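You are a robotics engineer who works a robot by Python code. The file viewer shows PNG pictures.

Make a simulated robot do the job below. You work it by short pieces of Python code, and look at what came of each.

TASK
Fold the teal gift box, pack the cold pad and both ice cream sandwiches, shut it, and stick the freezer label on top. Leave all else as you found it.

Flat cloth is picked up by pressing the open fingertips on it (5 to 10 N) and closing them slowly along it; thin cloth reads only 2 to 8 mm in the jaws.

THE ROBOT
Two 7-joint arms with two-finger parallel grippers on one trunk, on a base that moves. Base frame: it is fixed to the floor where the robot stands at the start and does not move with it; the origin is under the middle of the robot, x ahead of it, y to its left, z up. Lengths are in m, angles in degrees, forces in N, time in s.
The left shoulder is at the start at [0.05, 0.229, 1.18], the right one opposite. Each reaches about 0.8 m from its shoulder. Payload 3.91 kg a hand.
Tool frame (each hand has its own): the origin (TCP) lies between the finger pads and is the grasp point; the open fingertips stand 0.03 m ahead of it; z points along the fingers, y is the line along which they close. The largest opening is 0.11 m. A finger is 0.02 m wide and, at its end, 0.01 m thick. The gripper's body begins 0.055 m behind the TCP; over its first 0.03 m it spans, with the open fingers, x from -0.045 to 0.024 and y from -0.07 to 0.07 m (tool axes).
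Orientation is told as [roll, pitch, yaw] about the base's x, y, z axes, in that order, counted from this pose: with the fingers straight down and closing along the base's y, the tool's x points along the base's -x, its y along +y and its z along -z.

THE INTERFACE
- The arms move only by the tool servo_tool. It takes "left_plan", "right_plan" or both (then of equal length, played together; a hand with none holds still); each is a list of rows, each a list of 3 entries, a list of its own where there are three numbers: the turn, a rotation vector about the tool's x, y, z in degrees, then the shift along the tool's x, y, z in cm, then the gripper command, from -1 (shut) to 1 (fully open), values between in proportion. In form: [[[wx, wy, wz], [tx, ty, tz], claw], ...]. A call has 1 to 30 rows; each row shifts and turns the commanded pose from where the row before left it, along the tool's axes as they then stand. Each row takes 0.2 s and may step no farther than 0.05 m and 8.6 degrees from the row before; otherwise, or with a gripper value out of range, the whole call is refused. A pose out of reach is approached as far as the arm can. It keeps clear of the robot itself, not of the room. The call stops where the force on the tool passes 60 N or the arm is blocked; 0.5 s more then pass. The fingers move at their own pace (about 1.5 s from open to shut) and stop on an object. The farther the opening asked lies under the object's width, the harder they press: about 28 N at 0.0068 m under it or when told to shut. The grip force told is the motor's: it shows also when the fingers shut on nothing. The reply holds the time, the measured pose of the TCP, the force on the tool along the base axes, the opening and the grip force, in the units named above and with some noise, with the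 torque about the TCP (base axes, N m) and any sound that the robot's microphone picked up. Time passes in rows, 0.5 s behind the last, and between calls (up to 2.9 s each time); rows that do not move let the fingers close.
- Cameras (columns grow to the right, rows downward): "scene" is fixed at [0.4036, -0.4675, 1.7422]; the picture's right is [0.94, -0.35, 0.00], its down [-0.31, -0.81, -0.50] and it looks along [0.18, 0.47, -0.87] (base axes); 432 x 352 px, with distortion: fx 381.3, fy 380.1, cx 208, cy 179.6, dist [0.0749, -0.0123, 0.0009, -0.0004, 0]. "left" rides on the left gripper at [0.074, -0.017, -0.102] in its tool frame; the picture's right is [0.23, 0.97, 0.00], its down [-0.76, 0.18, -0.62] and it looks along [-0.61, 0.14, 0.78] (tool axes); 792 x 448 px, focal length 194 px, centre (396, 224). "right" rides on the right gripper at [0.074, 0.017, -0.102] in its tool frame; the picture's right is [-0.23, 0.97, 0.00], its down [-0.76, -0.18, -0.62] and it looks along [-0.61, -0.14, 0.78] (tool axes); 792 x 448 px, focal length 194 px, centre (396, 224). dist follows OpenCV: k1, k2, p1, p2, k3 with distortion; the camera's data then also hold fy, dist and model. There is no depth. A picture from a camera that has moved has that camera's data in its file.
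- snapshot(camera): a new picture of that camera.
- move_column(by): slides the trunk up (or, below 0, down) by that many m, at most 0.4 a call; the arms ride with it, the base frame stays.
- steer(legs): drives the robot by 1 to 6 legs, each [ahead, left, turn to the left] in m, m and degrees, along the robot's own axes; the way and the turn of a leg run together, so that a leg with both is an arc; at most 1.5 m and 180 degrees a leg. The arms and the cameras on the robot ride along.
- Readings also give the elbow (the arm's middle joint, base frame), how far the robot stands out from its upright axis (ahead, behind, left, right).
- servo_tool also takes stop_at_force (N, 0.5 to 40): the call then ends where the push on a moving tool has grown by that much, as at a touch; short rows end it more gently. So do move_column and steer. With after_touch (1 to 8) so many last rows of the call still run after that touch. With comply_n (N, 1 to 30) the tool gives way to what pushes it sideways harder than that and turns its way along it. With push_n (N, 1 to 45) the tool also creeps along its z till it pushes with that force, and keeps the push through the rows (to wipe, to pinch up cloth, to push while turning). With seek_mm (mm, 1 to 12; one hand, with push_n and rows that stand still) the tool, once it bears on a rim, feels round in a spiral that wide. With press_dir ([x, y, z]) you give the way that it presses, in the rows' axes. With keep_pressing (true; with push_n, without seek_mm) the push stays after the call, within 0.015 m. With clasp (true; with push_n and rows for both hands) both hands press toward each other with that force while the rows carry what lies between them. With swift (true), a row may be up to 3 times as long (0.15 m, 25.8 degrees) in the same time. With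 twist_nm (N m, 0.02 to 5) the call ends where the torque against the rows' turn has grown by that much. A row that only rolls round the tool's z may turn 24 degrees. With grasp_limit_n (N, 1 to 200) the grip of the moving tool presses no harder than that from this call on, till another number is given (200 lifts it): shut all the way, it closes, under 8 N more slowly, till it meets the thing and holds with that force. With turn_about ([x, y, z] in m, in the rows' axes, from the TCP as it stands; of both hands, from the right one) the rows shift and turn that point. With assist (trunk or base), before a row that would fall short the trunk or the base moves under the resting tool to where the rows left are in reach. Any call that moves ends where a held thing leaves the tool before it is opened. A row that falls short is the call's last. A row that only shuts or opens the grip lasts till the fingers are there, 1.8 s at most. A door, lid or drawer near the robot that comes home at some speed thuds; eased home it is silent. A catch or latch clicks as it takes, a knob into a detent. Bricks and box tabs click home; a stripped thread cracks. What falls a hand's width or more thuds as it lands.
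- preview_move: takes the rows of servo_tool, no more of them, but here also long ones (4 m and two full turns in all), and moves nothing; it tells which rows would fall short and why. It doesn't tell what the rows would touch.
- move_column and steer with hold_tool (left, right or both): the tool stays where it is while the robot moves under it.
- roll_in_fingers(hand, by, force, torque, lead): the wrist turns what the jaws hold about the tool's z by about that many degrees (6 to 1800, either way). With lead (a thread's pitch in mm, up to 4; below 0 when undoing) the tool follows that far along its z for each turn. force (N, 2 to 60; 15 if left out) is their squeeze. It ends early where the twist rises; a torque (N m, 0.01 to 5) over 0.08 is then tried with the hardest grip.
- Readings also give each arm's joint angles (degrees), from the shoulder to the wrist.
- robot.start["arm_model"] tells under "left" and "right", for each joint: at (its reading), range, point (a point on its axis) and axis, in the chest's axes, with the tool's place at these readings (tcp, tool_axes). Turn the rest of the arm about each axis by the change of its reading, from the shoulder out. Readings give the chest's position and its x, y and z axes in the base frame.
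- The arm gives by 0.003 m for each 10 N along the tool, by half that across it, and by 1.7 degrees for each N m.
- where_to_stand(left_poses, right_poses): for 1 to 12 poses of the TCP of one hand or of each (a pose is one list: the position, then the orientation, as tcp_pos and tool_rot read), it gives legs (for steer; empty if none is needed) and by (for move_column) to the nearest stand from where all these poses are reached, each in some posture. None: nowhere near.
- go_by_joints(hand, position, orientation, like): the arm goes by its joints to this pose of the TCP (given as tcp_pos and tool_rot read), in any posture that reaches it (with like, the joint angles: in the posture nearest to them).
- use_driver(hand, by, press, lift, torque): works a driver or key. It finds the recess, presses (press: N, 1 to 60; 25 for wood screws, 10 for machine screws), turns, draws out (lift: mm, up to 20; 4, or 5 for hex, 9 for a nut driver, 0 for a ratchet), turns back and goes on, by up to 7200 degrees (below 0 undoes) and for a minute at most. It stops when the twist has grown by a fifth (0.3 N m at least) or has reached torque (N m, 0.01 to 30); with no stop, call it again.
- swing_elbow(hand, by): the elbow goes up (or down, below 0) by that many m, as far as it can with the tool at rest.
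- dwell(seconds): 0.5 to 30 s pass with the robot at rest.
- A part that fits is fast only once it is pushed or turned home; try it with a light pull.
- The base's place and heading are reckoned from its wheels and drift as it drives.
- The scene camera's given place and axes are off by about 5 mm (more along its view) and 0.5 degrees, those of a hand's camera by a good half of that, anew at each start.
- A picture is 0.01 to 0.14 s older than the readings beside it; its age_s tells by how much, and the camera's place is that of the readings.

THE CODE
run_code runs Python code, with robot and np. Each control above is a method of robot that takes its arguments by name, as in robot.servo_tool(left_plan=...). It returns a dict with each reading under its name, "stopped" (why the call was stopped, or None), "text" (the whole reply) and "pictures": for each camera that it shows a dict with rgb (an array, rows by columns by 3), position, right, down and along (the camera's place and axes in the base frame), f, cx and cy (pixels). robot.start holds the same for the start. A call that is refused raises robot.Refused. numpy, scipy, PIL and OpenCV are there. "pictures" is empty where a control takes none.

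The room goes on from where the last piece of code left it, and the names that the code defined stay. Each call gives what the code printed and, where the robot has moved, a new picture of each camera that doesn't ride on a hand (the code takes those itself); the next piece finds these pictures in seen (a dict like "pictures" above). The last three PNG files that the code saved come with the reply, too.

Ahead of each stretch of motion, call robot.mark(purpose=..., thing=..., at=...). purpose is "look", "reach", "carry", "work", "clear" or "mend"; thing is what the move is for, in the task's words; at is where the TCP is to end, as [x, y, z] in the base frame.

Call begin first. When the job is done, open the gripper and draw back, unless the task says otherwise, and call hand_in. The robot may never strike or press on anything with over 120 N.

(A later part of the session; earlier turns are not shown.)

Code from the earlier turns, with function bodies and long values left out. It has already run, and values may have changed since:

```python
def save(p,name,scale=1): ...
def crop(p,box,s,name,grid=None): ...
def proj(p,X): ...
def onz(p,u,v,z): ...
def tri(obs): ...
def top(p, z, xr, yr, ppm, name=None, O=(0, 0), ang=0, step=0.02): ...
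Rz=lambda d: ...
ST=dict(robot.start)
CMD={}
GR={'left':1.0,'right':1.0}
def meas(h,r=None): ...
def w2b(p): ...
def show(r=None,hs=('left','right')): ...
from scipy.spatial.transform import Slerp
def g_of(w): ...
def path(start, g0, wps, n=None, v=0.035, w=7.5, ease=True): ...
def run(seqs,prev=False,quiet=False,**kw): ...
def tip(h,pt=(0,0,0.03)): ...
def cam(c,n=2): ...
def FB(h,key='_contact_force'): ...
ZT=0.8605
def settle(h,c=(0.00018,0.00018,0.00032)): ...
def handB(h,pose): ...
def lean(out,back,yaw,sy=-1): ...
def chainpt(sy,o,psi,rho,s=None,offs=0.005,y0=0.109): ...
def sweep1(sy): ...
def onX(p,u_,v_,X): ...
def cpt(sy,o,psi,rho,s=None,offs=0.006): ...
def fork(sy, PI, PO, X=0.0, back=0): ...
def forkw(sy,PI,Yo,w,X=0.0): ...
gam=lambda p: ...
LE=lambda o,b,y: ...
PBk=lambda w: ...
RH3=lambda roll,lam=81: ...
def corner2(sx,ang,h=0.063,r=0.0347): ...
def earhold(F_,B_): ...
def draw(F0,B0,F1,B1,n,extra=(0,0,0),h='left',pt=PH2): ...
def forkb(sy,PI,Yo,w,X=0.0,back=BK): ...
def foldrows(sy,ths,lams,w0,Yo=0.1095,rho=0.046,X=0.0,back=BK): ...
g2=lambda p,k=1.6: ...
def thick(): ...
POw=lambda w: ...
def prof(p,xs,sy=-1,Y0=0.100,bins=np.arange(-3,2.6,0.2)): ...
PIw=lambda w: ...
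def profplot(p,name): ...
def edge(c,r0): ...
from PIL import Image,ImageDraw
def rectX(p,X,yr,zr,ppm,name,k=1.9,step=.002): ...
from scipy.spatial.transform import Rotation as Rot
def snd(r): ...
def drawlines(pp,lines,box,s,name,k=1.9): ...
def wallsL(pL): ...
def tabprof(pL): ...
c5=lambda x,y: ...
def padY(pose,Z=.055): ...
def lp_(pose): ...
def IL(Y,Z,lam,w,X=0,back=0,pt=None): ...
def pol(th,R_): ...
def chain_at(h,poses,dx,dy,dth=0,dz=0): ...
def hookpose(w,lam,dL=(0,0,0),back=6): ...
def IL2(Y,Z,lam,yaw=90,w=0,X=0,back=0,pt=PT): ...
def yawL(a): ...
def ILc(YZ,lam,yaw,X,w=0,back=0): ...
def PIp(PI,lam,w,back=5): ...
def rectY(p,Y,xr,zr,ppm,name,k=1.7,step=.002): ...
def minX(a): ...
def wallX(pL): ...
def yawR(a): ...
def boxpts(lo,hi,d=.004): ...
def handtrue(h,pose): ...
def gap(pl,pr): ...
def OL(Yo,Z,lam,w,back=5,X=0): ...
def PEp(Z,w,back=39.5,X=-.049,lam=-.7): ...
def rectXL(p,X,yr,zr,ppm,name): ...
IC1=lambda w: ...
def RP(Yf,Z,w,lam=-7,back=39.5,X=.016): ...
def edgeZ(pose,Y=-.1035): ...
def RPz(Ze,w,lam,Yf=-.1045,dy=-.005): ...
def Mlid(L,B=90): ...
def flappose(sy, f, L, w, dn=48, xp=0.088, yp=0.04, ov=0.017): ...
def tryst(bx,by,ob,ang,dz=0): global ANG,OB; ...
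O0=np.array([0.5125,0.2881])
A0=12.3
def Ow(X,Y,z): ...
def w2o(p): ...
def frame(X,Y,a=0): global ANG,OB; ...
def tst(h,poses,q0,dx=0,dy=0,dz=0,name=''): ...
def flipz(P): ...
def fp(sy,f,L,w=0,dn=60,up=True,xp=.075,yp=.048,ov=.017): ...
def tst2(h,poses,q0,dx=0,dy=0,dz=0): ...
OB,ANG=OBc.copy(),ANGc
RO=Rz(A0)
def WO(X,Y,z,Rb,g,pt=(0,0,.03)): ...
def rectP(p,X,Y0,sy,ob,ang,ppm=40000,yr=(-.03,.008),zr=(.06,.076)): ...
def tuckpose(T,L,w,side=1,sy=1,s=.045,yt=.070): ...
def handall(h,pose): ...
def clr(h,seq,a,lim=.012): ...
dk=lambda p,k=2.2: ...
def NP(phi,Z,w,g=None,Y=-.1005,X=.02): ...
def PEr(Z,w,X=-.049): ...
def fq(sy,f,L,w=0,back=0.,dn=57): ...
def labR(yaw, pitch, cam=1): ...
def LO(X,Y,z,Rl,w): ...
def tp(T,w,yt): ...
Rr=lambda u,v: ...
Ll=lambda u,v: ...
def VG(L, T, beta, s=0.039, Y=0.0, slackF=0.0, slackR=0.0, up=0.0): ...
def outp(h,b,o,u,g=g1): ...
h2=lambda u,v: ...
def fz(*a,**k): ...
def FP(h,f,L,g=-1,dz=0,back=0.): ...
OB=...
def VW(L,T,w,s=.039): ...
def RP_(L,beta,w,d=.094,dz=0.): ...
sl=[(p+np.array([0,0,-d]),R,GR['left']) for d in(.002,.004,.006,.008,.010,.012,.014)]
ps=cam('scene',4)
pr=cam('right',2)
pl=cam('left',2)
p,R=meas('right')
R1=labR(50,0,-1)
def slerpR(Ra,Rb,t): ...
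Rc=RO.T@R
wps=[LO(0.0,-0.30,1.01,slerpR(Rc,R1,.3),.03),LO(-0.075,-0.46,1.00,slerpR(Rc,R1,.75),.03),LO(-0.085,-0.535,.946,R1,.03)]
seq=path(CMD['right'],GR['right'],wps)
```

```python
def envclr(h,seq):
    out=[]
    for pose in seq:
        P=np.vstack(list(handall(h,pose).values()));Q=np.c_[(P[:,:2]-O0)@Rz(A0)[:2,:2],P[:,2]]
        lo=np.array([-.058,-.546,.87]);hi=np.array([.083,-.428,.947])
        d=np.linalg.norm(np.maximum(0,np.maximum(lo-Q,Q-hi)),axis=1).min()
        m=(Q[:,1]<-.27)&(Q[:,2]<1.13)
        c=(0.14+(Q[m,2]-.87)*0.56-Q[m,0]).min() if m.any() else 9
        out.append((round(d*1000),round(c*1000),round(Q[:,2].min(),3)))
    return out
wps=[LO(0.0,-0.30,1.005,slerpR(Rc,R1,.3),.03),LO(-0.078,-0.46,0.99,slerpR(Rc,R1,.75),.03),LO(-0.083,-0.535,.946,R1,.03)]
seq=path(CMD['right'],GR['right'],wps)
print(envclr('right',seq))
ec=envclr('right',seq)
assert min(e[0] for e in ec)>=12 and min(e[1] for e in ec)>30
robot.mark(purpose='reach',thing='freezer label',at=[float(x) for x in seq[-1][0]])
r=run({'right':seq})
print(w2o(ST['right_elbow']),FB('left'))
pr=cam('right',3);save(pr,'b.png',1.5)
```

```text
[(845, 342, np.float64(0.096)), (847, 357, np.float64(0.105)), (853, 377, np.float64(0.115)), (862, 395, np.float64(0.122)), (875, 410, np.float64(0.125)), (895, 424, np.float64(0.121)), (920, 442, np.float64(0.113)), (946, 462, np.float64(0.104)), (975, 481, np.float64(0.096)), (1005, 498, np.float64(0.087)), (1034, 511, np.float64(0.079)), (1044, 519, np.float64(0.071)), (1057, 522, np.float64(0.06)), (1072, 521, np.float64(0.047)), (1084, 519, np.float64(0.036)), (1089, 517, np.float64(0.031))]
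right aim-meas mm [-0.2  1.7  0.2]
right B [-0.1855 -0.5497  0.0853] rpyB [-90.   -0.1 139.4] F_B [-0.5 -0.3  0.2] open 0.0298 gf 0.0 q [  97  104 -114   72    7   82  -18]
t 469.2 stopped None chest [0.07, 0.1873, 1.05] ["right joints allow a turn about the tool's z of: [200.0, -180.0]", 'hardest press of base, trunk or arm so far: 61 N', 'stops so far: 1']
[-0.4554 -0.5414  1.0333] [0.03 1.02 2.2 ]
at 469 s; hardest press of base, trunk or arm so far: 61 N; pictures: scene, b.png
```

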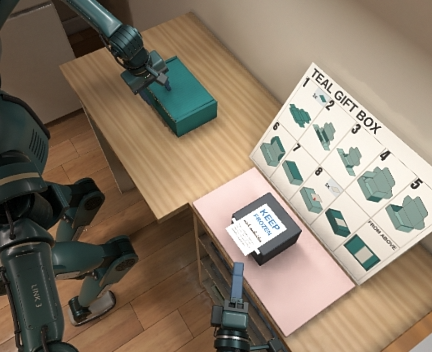

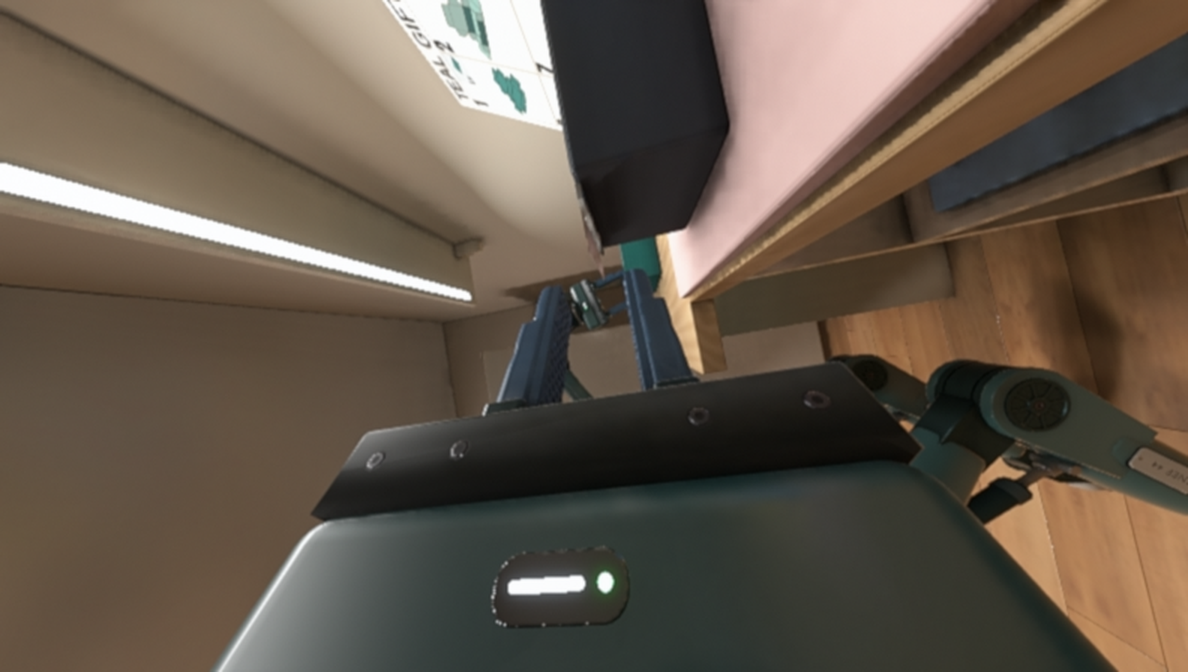

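```python
def envclr(h,seq):
    out=[]
    for pose in seq:
        Pb=np.vstack(list(handall(h,pose).values()))
        P=np.c_[Pb[:,:2]@Rz(ANG)[:2,:2].T+np.array(OB)[:2],Pb[:,2]+ZT]
        Q=np.c_[(P[:,:2]-O0)@Rz(A0)[:2,:2],P[:,2]]
        lo=np.array([-.034,-.546,.87]);hi=np.array([.083,-.428,.947])
        d=np.linalg.norm(np.maximum(0,np.maximum(lo-Q,Q-hi)),axis=1).min()
        m=(Q[:,1]<-.27)&(Q[:,2]<1.13)
        c=(0.14+(Q[m,2]-.87)*0.56-Q[m,0]).min() if m.any() else 9
        out.append((round(d*1000),round(c*1000),round(float(Q[:,2].min()),3)))
    return out
print(envclr('right',seq))
pr=cam('right',6);ps=cam('scene',4)
q=dict(pr);im=g2(pr,1.3)['rgb'].copy()
crop(im,(350,90,450,220),8,'a.png',grid=10)
I=Image.open('a.png');d=ImageDraw.Draw(I)
for X,Y in [(-.057,-.45),(-.057,-.527),(.057,-.527),(-.03,-.44),(-.03,-.539),(-.025,-.546),(-.025,-.43)]:
    u,v=proj(pr,Ow(X,Y,.9455))[0];print(X,Y,round(u,1),round(v,1))
    a,b=(u-350)*8,(v-90)*8;d.ellipse([a-3,b-3,a+3,b+3],outline='lime')
I.save('b.png')
print(w2o(pr['position']))
```

```text
[(88, 149, 0.956), (76, 159, 0.965), (65, 168, 0.976), (60, 178, 0.983), (49, 187, 0.985), (35, 196, 0.981), (26, 208, 0.973), (24, 223, 0.965), (31, 237, 0.956), (35, 249, 0.948), (37, 256, 0.94), (37, 257, 0.932), (37, 255, 0.921), (40, 252, 0.907), (41, 247, 0.897), (41, 244, 0.892)]
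-0.057 -0.45 405.0 186.6
-0.057 -0.527 395.1 167.3
0.057 -0.527 371.2 34.3
-0.03 -0.44 402.0 167.3
-0.03 -0.539 386.4 127.7
-0.025 -0.546 383.3 116.1
-0.025 -0.43 402.2 165.9
[-0.1085 -0.6814  0.9303]
at 469 s; hardest press of base, trunk or arm so far: 61 N; pictures: a.png, b.png
```

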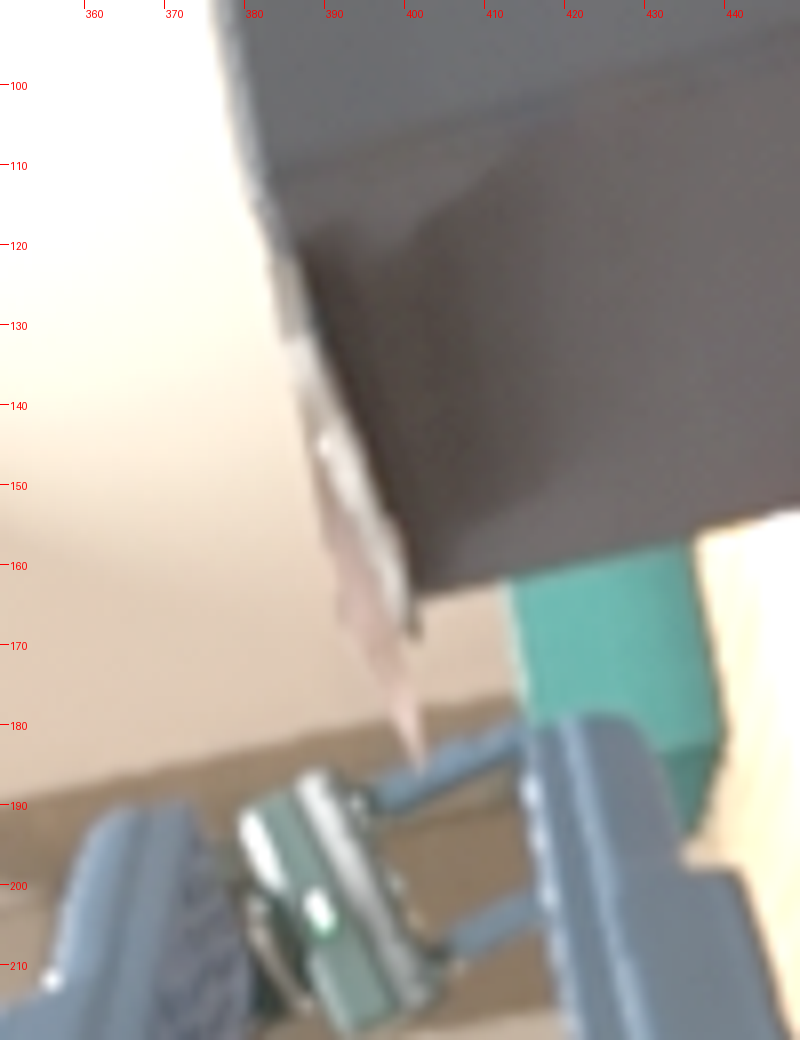

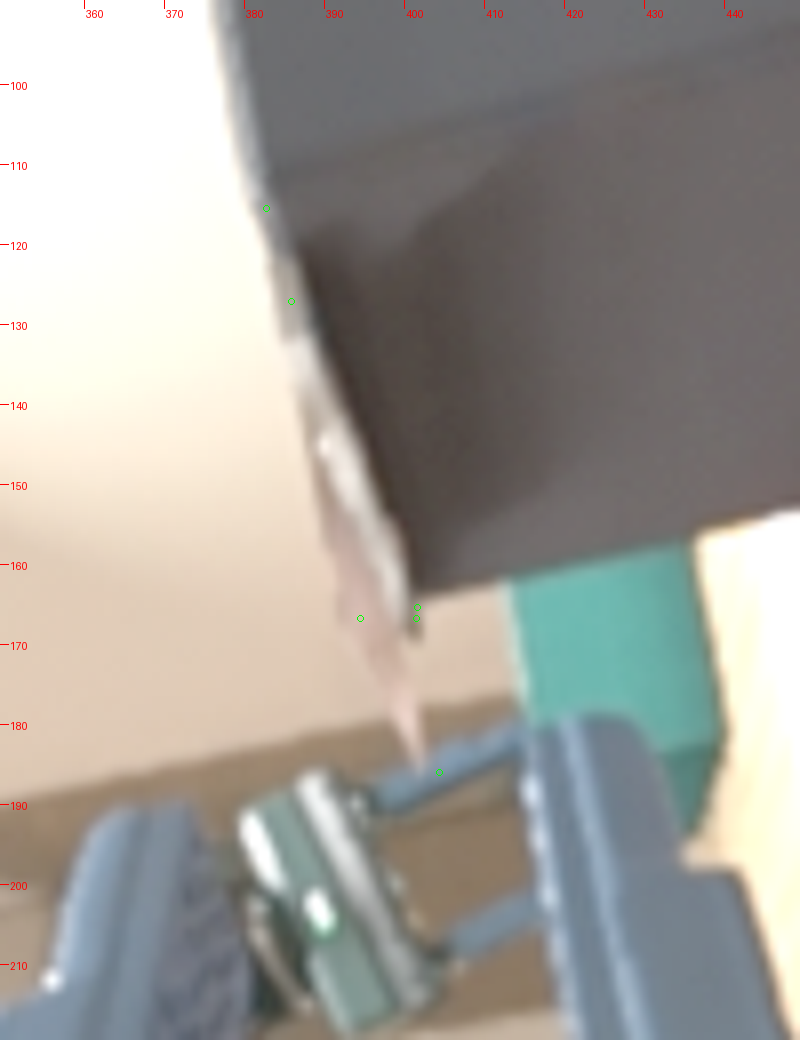

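```python
for nm,a,b in [('FL',(225.2,228.2),(402.8,187.0)),('FR',(245.4,255.8),(392.2,167.5)),('barR',(259.0,253.0),(385.5,127)),('dispFR',(263.0,255.0),(383,113)),('dispFL',(232.3,214.0),(401.5,165))]:
    X,e=tri([(ps,*a),(pr,*b)]);print(nm,w2o(X).round(4),e)
```

```text
FL [-0.0576 -0.4512  0.948 ] [0.0004, 0.0004]
FR [-0.0573 -0.5276  0.9477] [0.0004, 0.0004]
barR [-0.0288 -0.538   0.9462] [0.0, 0.0]
dispFR [-0.0236 -0.5463  0.9452] [0.0005, 0.0005]
dispFL [-0.024  -0.4305  0.9462] [0.0002, 0.0002]
at 469 s; hardest press of base, trunk or arm so far: 61 N; pictures: none, as the robot has not moved
```

```python
ZL=.948
wps=[LO(-0.066,-0.515,ZL,R1,.024),LO(-0.0425,-0.487,ZL,R1,.016)]
seq=path(CMD['right'],GR['right'],wps,v=.014)
print(len(seq),envclr('right',seq)[-3:])
robot.mark(purpose='reach',thing='freezer label',at=[float(x) for x in seq[-1][0]])
r=run({'right':seq})
pr=cam('right',4);crop(g2(pr,1.2),(330,80,480,260),6,'b.png',grid=10)
ps=cam('scene',4);crop(ps,(205,180,315,290),7,'a.png',grid=10)
```

```text
7 [(9, 215, 0.894), (4, 209, 0.894), (1, 206, 0.894)]
right aim-meas mm [-0.3  1.3 -1.1]
right B [-0.1443 -0.5017  0.0886] rpyB [-90.    0.1 139.4] F_B [-0.1 -0.8  0.1] open 0.0158 gf 0.1 q [  96  102 -113   81    8   71  -19]
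t 471.0 stopped None chest [0.07, 0.1873, 1.05] ["right joints allow a turn about the tool's z of: [200.0, -190.0]", 'hardest press of base, trunk or arm so far: 61 N', 'stops so far: 1']
at 471 s; hardest press of base, trunk or arm so far: 61 N; pictures: scene, b.png, a.png
```

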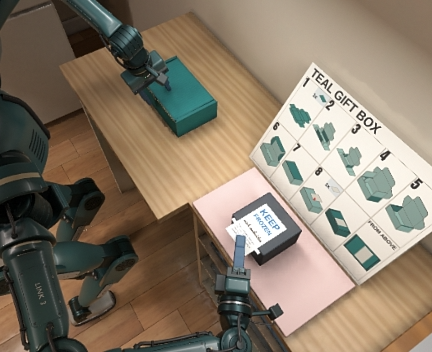

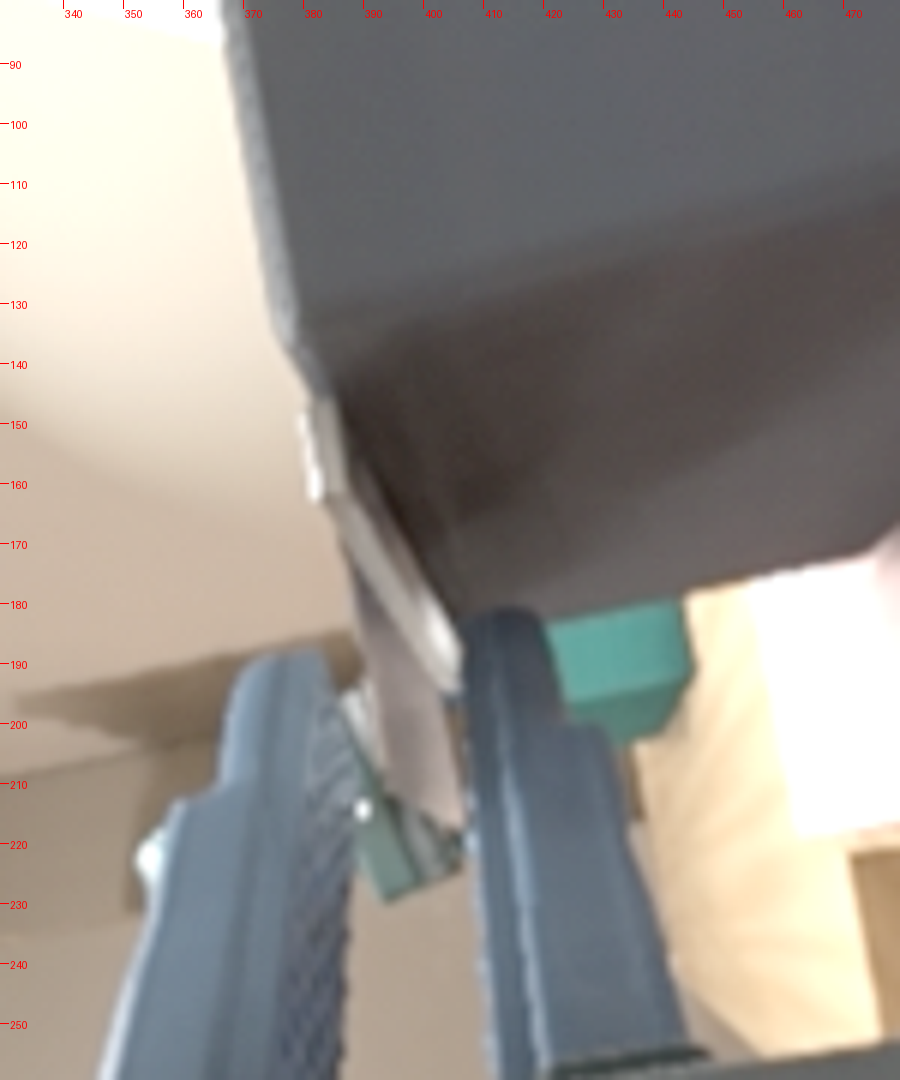

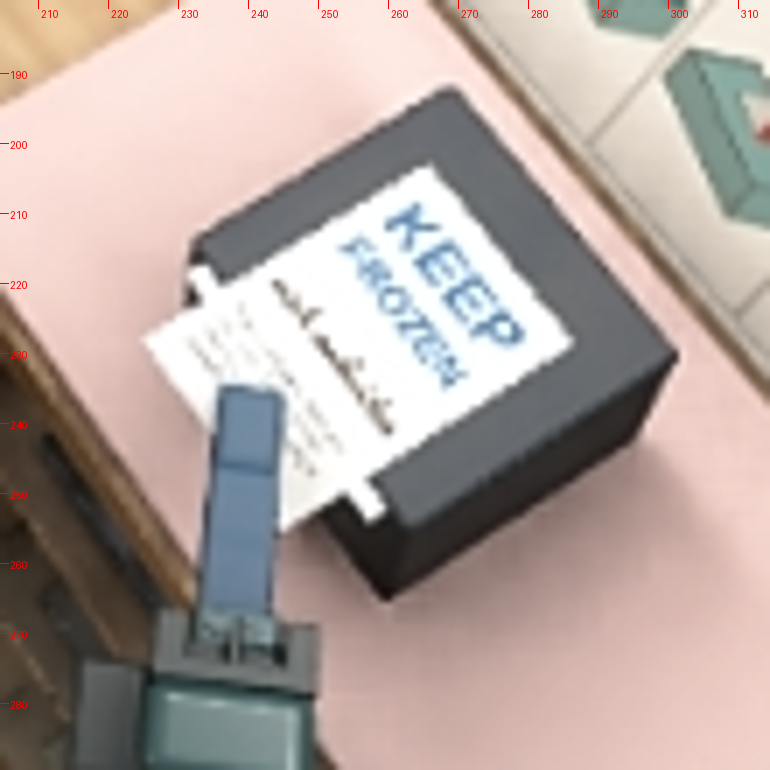

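```python
robot.mark(purpose='work',thing='freezer label',at=[float(x) for x in LO(-0.0425,-0.487,ZL,R1,0)[0]])
a=LO(-0.0425,-0.487,ZL-.001,R1,0)
r=run({'right':[a,a,a]},grasp_limit_n=200)
pr=cam('right',3);crop(g2(pr,1.2),(330,80,480,260),5,'b.png',grid=10)
print(ST['right_opening'],ST['right_gripper_force'],FB('right'))
```

```text
right aim-meas mm [0.4 1.6 0. ]
right B [-0.1451 -0.502   0.0865] rpyB [-90.1   0.1 139.4] F_B [ 0.5 -1.   0.7] open 0.0007 gf 28.2 q [  96  102 -113   81    8   71  -19]
t 471.6 stopped None chest [0.0699, 0.1874, 1.05] ["right joints allow a turn about the tool's z of: [200.0, -190.0]", 'hardest press of base, trunk or arm so far: 61 N', 'stops so far: 1']
0.0007 28.2 [ 0.48 -1.03  0.7 ]
at 472 s; hardest press of base, trunk or arm so far: 61 N; pictures: scene, b.png
```

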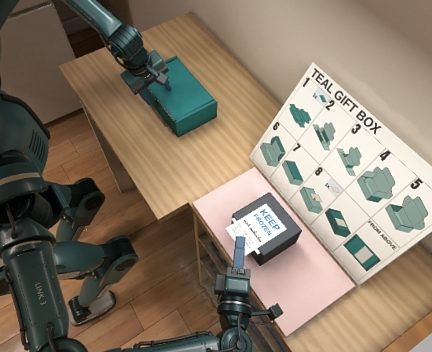

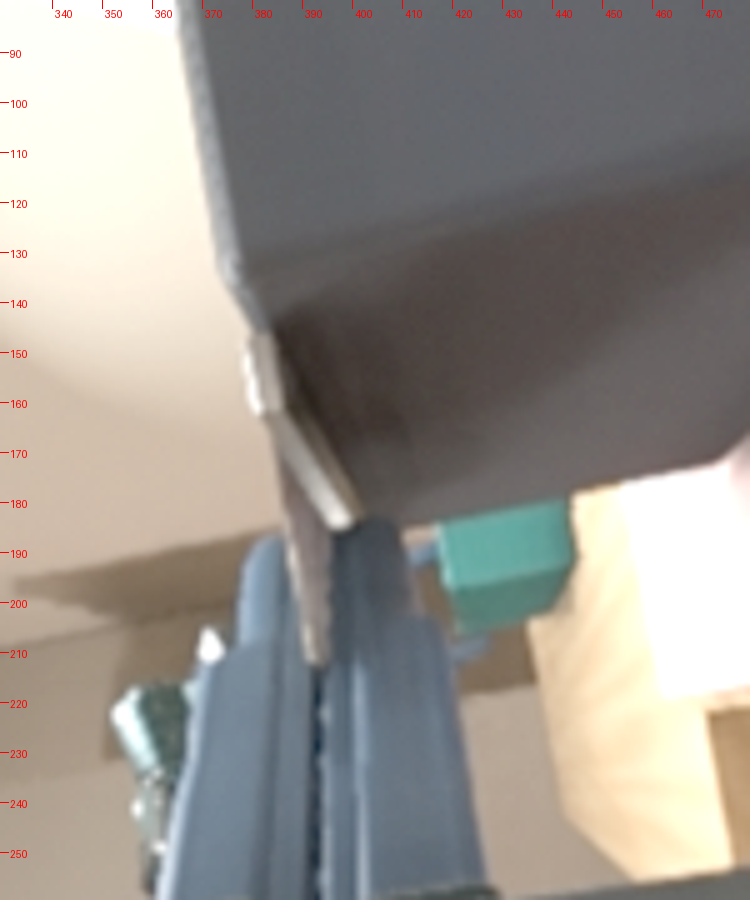

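```python
wps=[LO(-0.044,-0.487,ZL+.008,labR(50,4,-1),0),LO(-0.052,-0.483,ZL+.035,labR(50,8,-1),0)]
seq=path(CMD['right'],GR['right'],wps,v=.008)
robot.mark(purpose='work',thing='freezer label',at=[float(x) for x in seq[-1][0]])
r=run({'right':seq},stop_at_force=8)
pr=cam('right',3);save(g2(pr,1.1),'b.png',1.5)
ps=cam('scene',4);crop(ps,(205,170,315,290),7,'a.png',grid=10)
```

```text
right aim-meas mm [-0.7  1.5 -0.8]
right B [-0.1533 -0.4978  0.126 ] rpyB [-84.8  -6.1 139.1] F_B [-0.2 -0.7  0.9] open 0.0002 gf 28.3 q [  94  106 -101   86   -3   69    0]
t 473.8 stopped None chest [0.07, 0.1874, 1.05] ["right joints allow a turn about the tool's z of: [180.0, -200.0]", 'hardest press of base, trunk or arm so far: 61 N', 'stops so far: 1']
at 474 s; hardest press of base, trunk or arm so far: 61 N; pictures: scene, b.png, a.png
```

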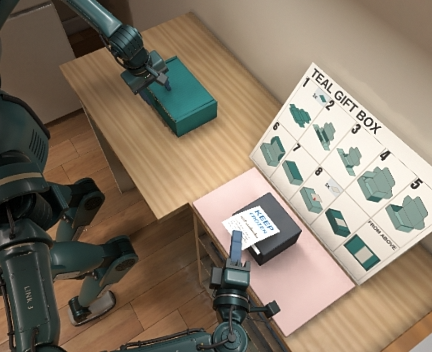

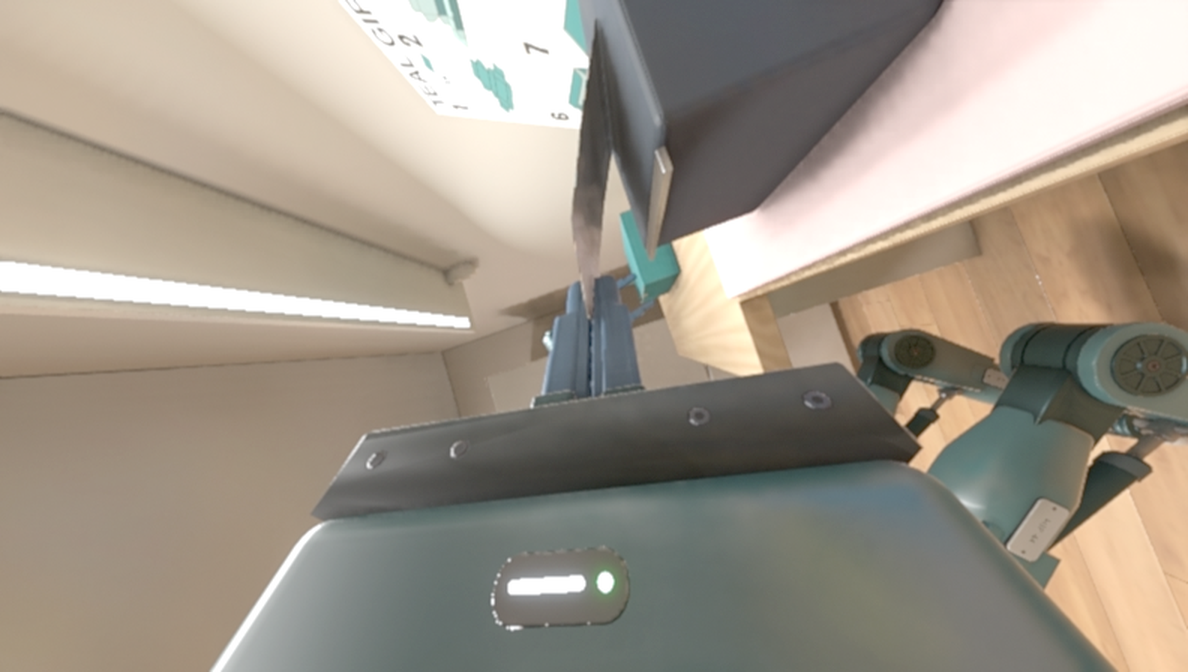

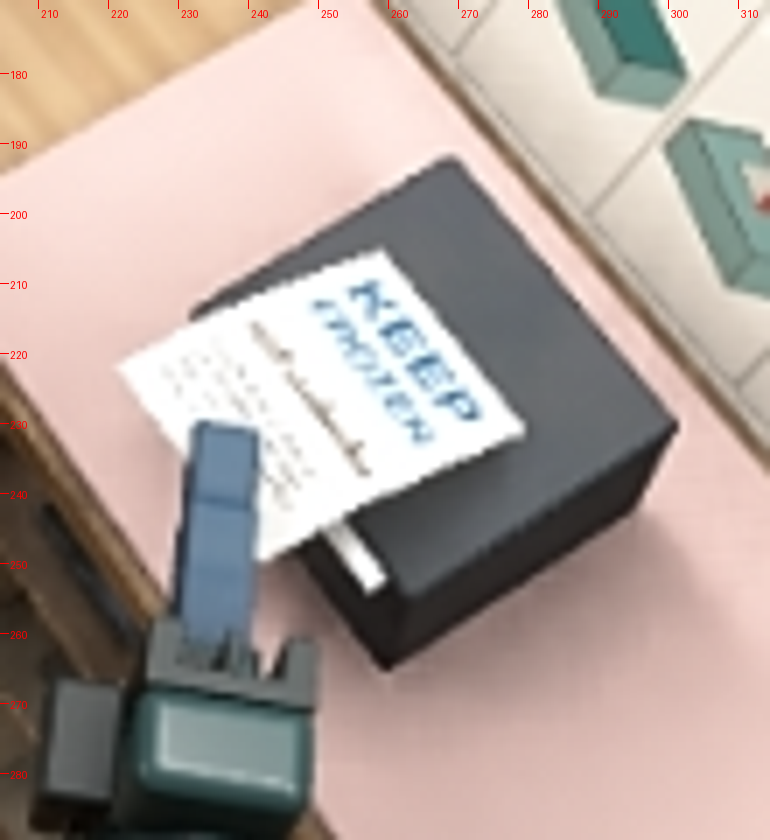

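```python
top(ps,ZT+.068,(-0.10,0.10),(-0.13,0.13),3500,'a.png',O=tuple(np.array(OB)[:2]),ang=ANG,step=0.02)
print(OB,ANG,ZT)
def LB(X,Y,Z,Rl,w):
    R=Rz(ANG)@Rl;p=np.r_[np.array(OB)[:2]+Rz(ANG)[:2,:2]@[X,Y],ZT+Z];return (p-R@[0,0,.03],R,g_of(w) if w>0 else -1)
wps=[LO(-0.05,-0.45,1.015,labR(50,3,-1),0),LB(-0.06,-0.25,.155,labR(50,0,-1),0),LB(-0.045,-0.10,.15,labR(50,0,-1),0),LB(-0.04,0,.135,labR(50,0,-1),0),LB(-0.04,0,.085,labR(50,5,-1),0)]
seq=path(CMD['right'],GR['right'],wps,v=.03)
tst('right',seq,ST['right_joint angles'])
r=run({'right':seq},prev=True)
print(w2o(ST['right_elbow']))
```

```text
[0.5892 0.2968] 12.99002126783336 0.8605
    right [ 75 106 -88  89   4  67  -5] err 0.000 marg 40(j2) elb [-0.47 -0.54  1.07] wr [-0.19 -0.64  1.01]
    right [ 68 108 -80  93   9  65  -9] err 0.000 marg 39(j2) elb [-0.47 -0.53  1.08] wr [-0.19 -0.63  1.02]
    right [ 63 108 -77  98  12  61 -13] err 0.000 marg 38(j2) elb [-0.47 -0.53  1.09] wr [-0.19 -0.61  1.02]
    right [ 59 108 -73 102  15  57 -15] err 0.000 marg 38(j2) elb [-0.47 -0.53  1.1 ] wr [-0.18 -0.58  1.02]
    right [ 56 107 -70 106  16  52 -17] err 0.000 marg 38(j4) elb [-0.46 -0.54  1.1 ] wr [-0.17 -0.56  1.02]
    right [ 53 105 -67 109  17  46 -18] err 0.000 marg 34(j4) elb [-0.45 -0.54  1.09] wr [-0.16 -0.53  1.02]
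    right [ 51 102 -63 112  18  41 -19] err 0.000 marg 31(j4) elb [-0.43 -0.54  1.09] wr [-0.14 -0.5   1.02]
    right [ 49  99 -60 115  18  35 -20] err 0.000 marg 29(j4) elb [-0.42 -0.54  1.08] wr [-0.13 -0.47  1.02]
    right [ 48  95 -57 117  16  29 -19] err 0.000 marg 26(j4) elb [-0.4  -0.54  1.07] wr [-0.12 -0.45  1.02]
    right [ 46  91 -54 119  14  23 -18] err 0.000 marg 24(j4) elb [-0.39 -0.54  1.05] wr [-0.12 -0.42  1.02]
    right [ 46  87 -52 122   8  17 -13] err 0.000 marg 22(j4) elb [-0.37 -0.54  1.04] wr [-0.11 -0.39  1.01]
    right [ 49  83 -54 124  -1  11  -6] err 0.000 marg 19(j4) elb [-0.35 -0.54  1.02] wr [-0.11 -0.36  1.01]
    right [ 57  79 -61 126 -10   5   2] err 0.000 marg 18(j4) elb [-0.33 -0.53  1.01] wr [-0.11 -0.33  1.01]
    right [ 66  75 -72 127 -13  -1   5] err 0.000 marg 16(j4) elb [-0.31 -0.53  1.02] wr [-0.11 -0.3   1.01]
    right [ 71  70 -78 128 -10  -7   2] err 0.000 marg 15(j4) elb [-0.28 -0.52  1.01] wr [-0.11 -0.27  1.01]
    right [ 72  63 -79 128  -4 -14  -5] err 0.000 marg 15(j4) elb [-0.25 -0.5   1.01] wr [-0.1  -0.24  1.01]
    right [ 70  56 -77 128   0 -20 -11] err 0.000 marg 16(j4) elb [-0.22 -0.48  0.99] wr [-0.1 -0.2  1. ]
    right [ 66  51 -74 127   2 -23 -17] err 0.000 marg 17(j4) elb [-0.21 -0.46  0.97] wr [-0.1  -0.18  1.  ]
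    right [ 62  50 -72 126   4 -23 -20] err 0.000 marg 17(j4) elb [-0.21 -0.46  0.96] wr [-0.1  -0.18  0.99]
    right [ 57  49 -70 125   4 -22 -23] err 0.000 marg 18(j4) elb [-0.22 -0.45  0.94] wr [-0.1  -0.18  0.97]
    right [ 54  49 -68 124   5 -22 -25] err 0.000 marg 19(j4) elb [-0.22 -0.45  0.93] wr [-0.1  -0.18  0.96]
every row is in reach
[-0.4637 -0.5396  1.0402]
at 474 s; hardest press of base, trunk or arm so far: 61 N; pictures: scene, a.png
```

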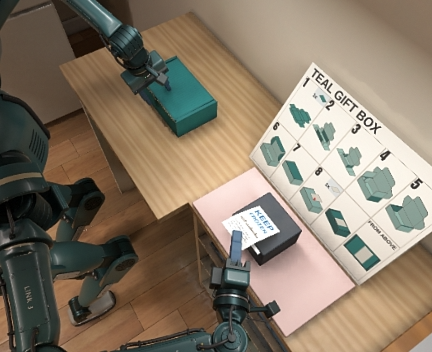

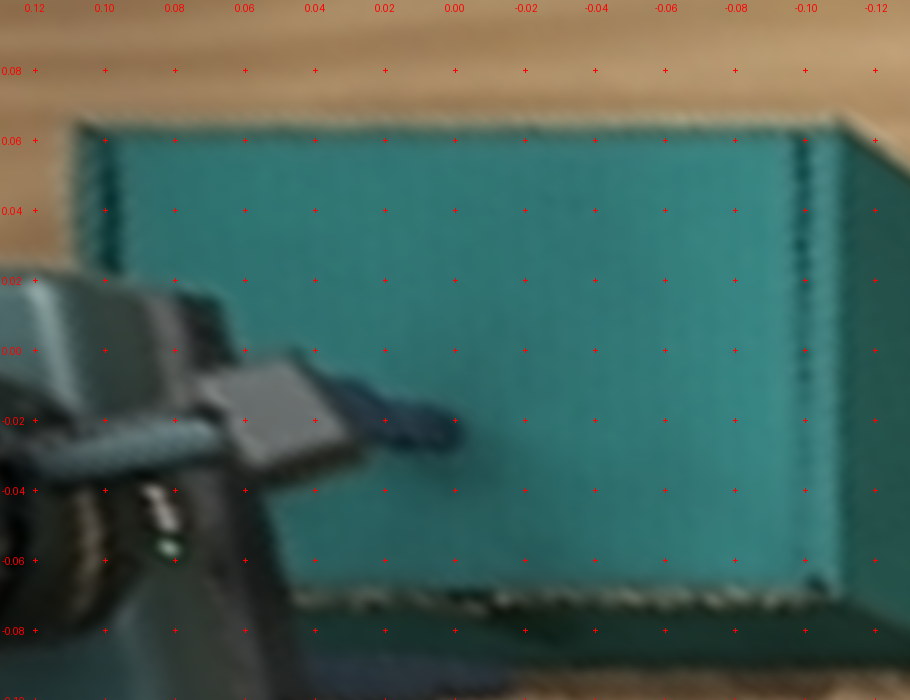

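```python
wps=[LO(-0.052,-0.462,1.015,labR(50,3,-1),0),LO(-0.035,-0.36,1.025,labR(50,0,-1),0),LB(-0.06,-0.19,.16,labR(50,0,-1),0)]
sr=path(CMD['right'],GR['right'],wps,v=.028)
settle('left');pL,RL=meas('left')
sl=path(CMD['left'],GR['left'],[(pL+[0,0,.012],RL,GR['left'])],n=len(sr))
print(len(sr),gap(sl[-1],sr[-1]))
robot.mark(purpose='carry',thing='freezer label',at=[float(x) for x in sr[-1][0]])
r=run({'right':sr,'left':sl})
print(w2o(ST['right_elbow']),w2o(ST['left_elbow']))
pr=cam('right',3);save(g2(pr,1.1),'b.png',1.5)
pl=cam('left',3);save(g2(pl,1.1),'c.png',1.5)
ps=cam('scene',4);crop(ps,(110,40,270,200),5,'a.png',grid=10)
```

```text
14 0.0959
right aim-meas mm [-0.2  0.4  0.4]
left aim-meas mm [-2.3 -0.3  0.5]
right B [-0.0791 -0.2134  0.1596] rpyB [-89.9   0.1 139.8] F_B [ 0.5 -0.5 -0.9] open 0.0002 gf 27.9 q [ 102   86 -110  125   25   13  -29]
left B [-0.0617  0.0085  0.1002] rpyB [-15.   -0.6  90.3] F_B [-0.1  0.6  0. ] open 0.0573 gf 0.0 q [ 125   11 -115   95  -71   69  -13]
t 477.0 stopped None chest [0.071, 0.1877, 1.0558] ["left joints allow a turn about the tool's z of: [160.0, -210.0]", "right joints allow a turn about the tool's z of: [210.0, -150.0]", 'hardest press of base, trunk or arm so far: 61 N', 'stops so far: 1']
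[-0.362  -0.5397  1.0581] [-0.1413  0.264   1.2214]
at 477 s; hardest press of base, trunk or arm so far: 61 N; pictures: scene, b.png, c.png, a.png
```

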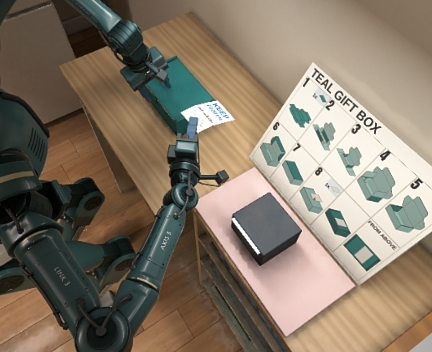

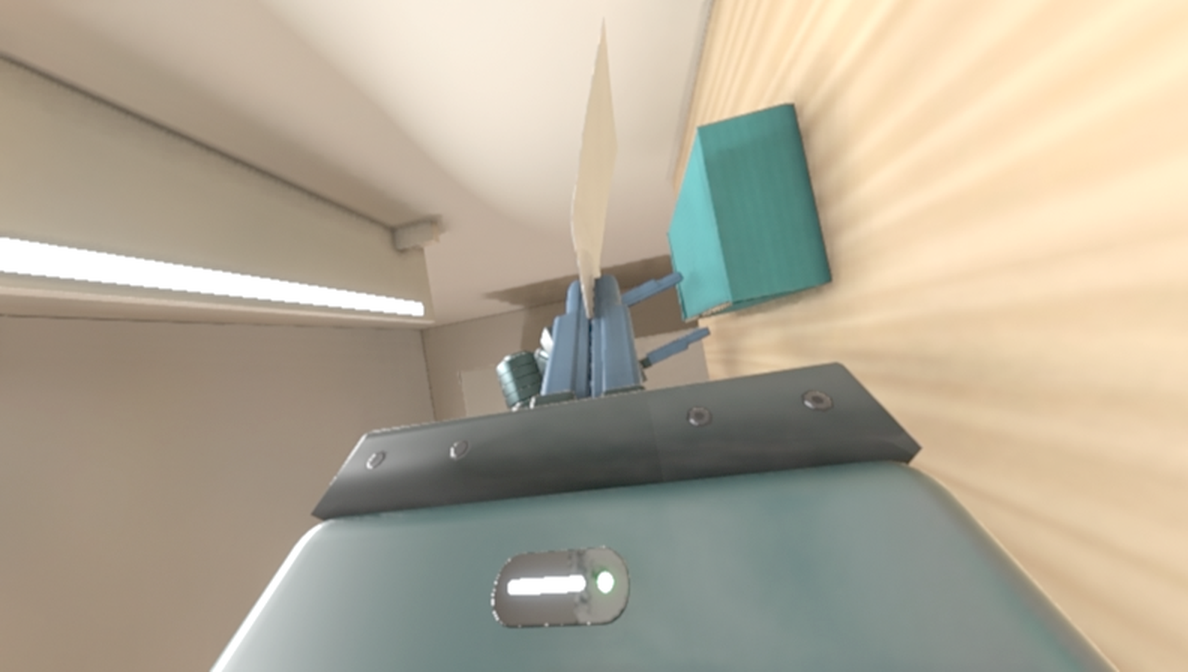

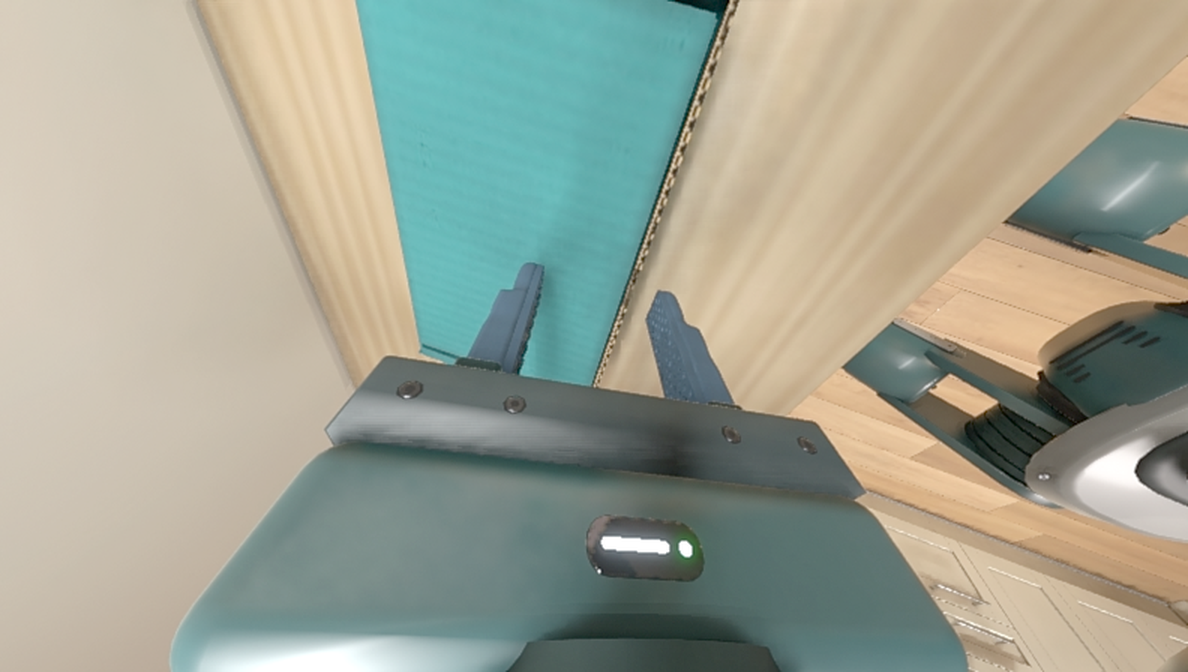

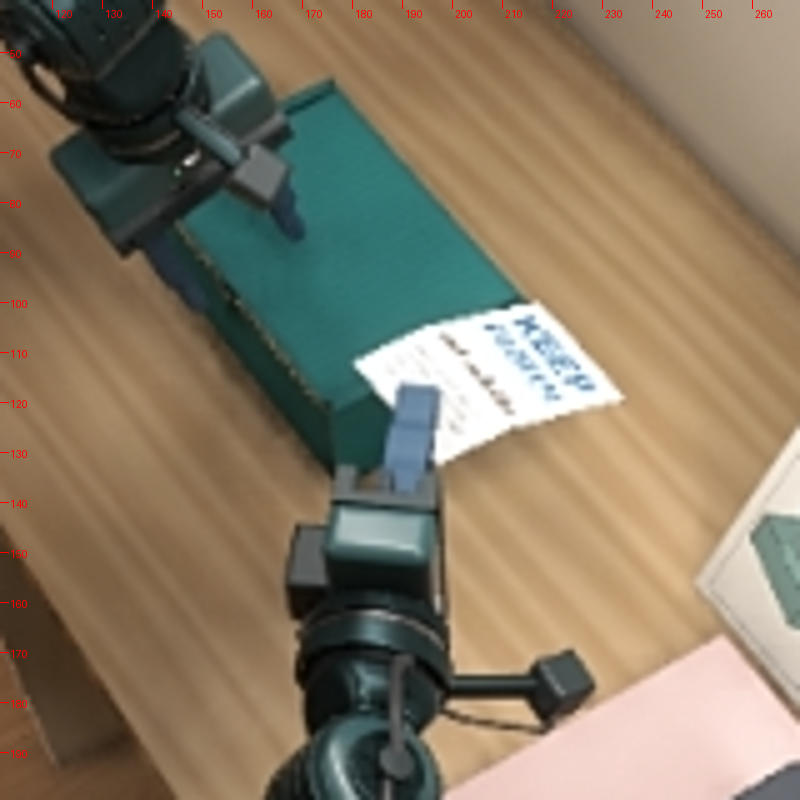

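```python
pr=cam('right',6);ps=cam('scene',6)
crop(pr,(360,0,570,225),5,'a.png',grid=10)
crop(ps,(165,45,245,145),10,'b.png',grid=5)
```

```text
at 477 s; hardest press of base, trunk or arm so far: 61 N; pictures: a.png, b.png
```

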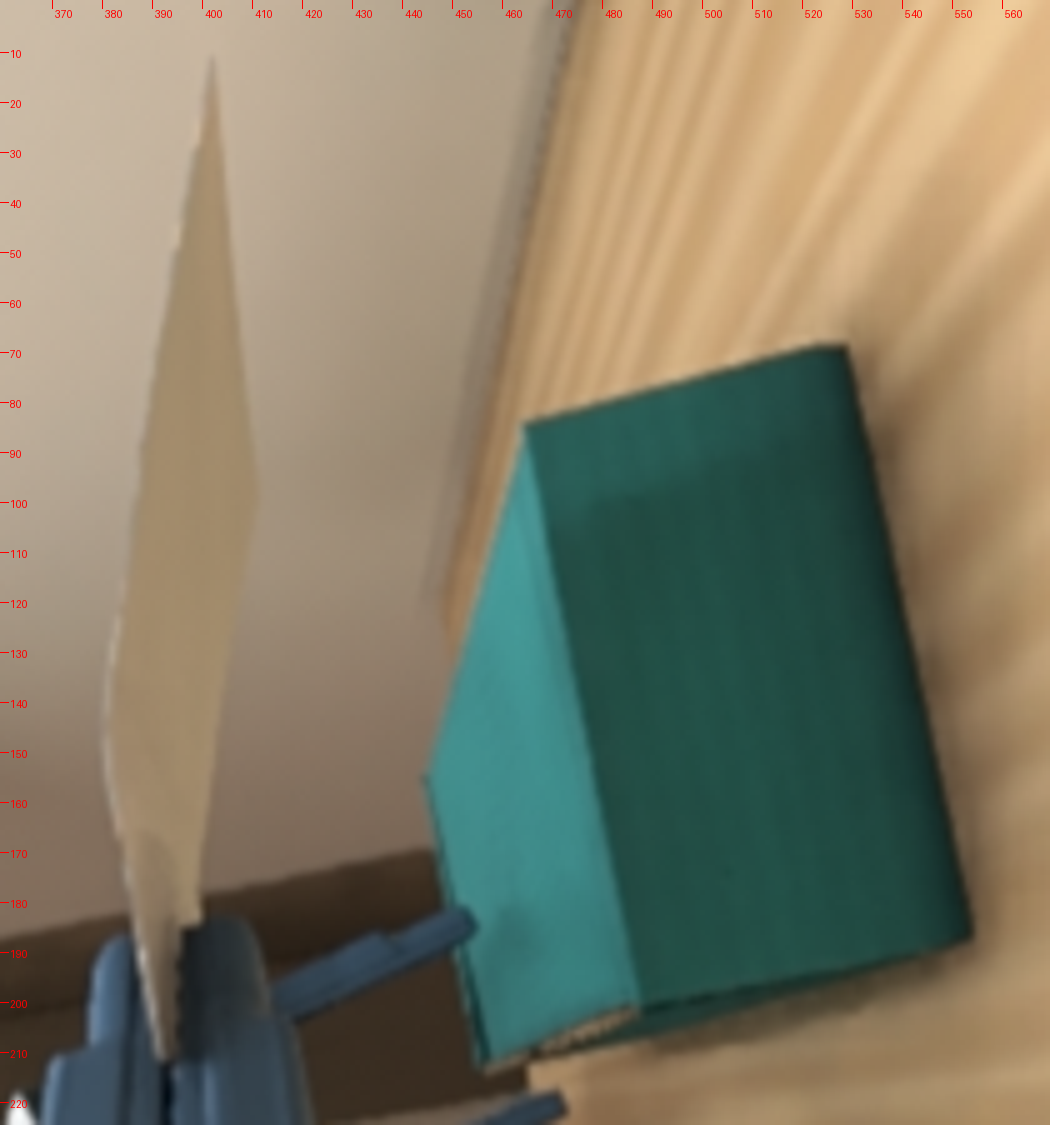

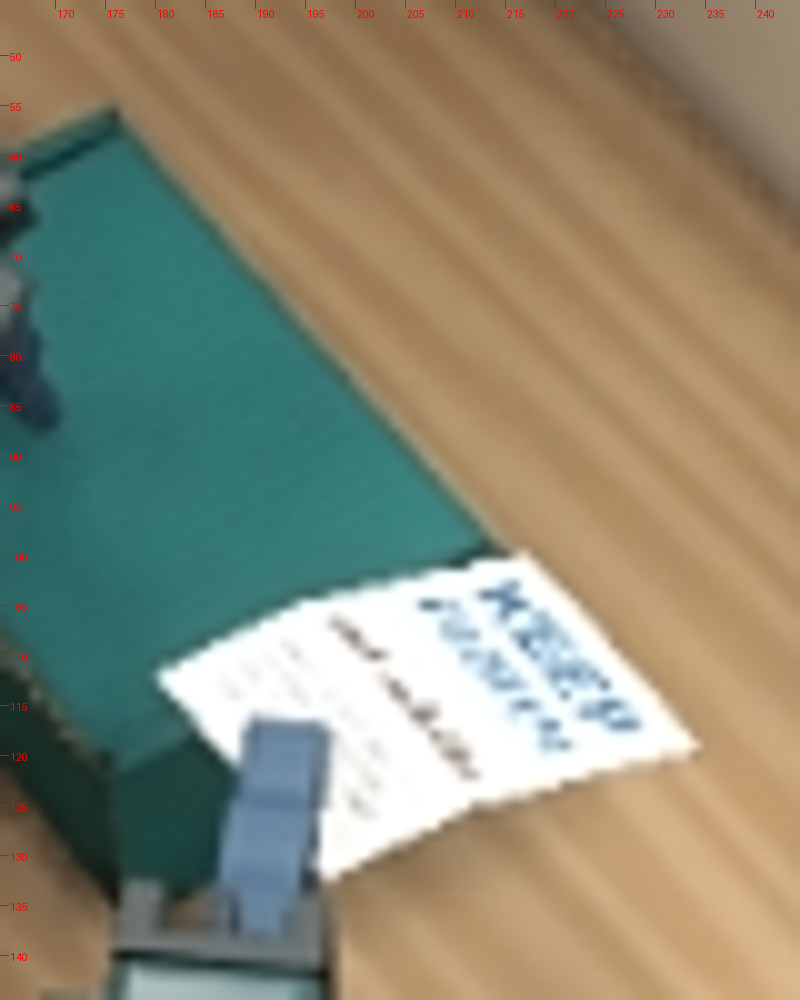

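```python
print('tip',tip('right'))
for nm,a,b in [('far L',(217.5,99.8),(412,98.5)),('far R',(235.2,119.4),(402.5,10)),('near R',(197.3,133.6),(393,213)),('kink R',(212,125.6),(380.5,143)),('box BL',(176.5,55.3),(445,155)),('box FR',(176.3,121.3),(488.5,202))]:
    X,e=tri([(ps,*a),(pr,*b)]);print(nm,w2b(X).round(4),e)
for nm,b,z in [('BR top',(464.7,84.5),.069),('BR bot',(529.7,69),0.0),('FR bot',(555,187.5),0.0),('FR top',(488.5,202),.069),('FL top',(456,214),.069)]:
    print(nm,w2b(onz(pr,*b,ZT+z)).round(4))
print('near L',w2b(onz(ps,180.3,112.5,ZT+.16)))
```

```text
tip [-0.0598 -0.1905  0.1595]
far L [ 0.0357 -0.1531  0.1337] [0.0004, 0.0004]
far R [ 0.0353 -0.2306  0.1343] [0.0004, 0.0004]
near R [-0.076  -0.2315  0.1595] [0.0003, 0.0003]
kink R [-0.0351 -0.231   0.1598] [0.0007, 0.0007]
box BL [0.0647 0.1073 0.0703] [0.0001, 0.0001]
box FR [-0.0694 -0.1084  0.0708] [0.0022, 0.0022]
BR top [ 0.0681 -0.1047  0.069 ]
BR bot [ 0.0645 -0.1062  0.    ]
FR bot [-0.0692 -0.1058  0.    ]
FR top [-0.0713 -0.1056  0.069 ]
FL top [-0.0697  0.1197  0.069 ]
near L [-0.0762 -0.1551  0.16  ]
at 477 s; hardest press of base, trunk or arm so far: 61 N; pictures: none, as the robot has not moved
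```

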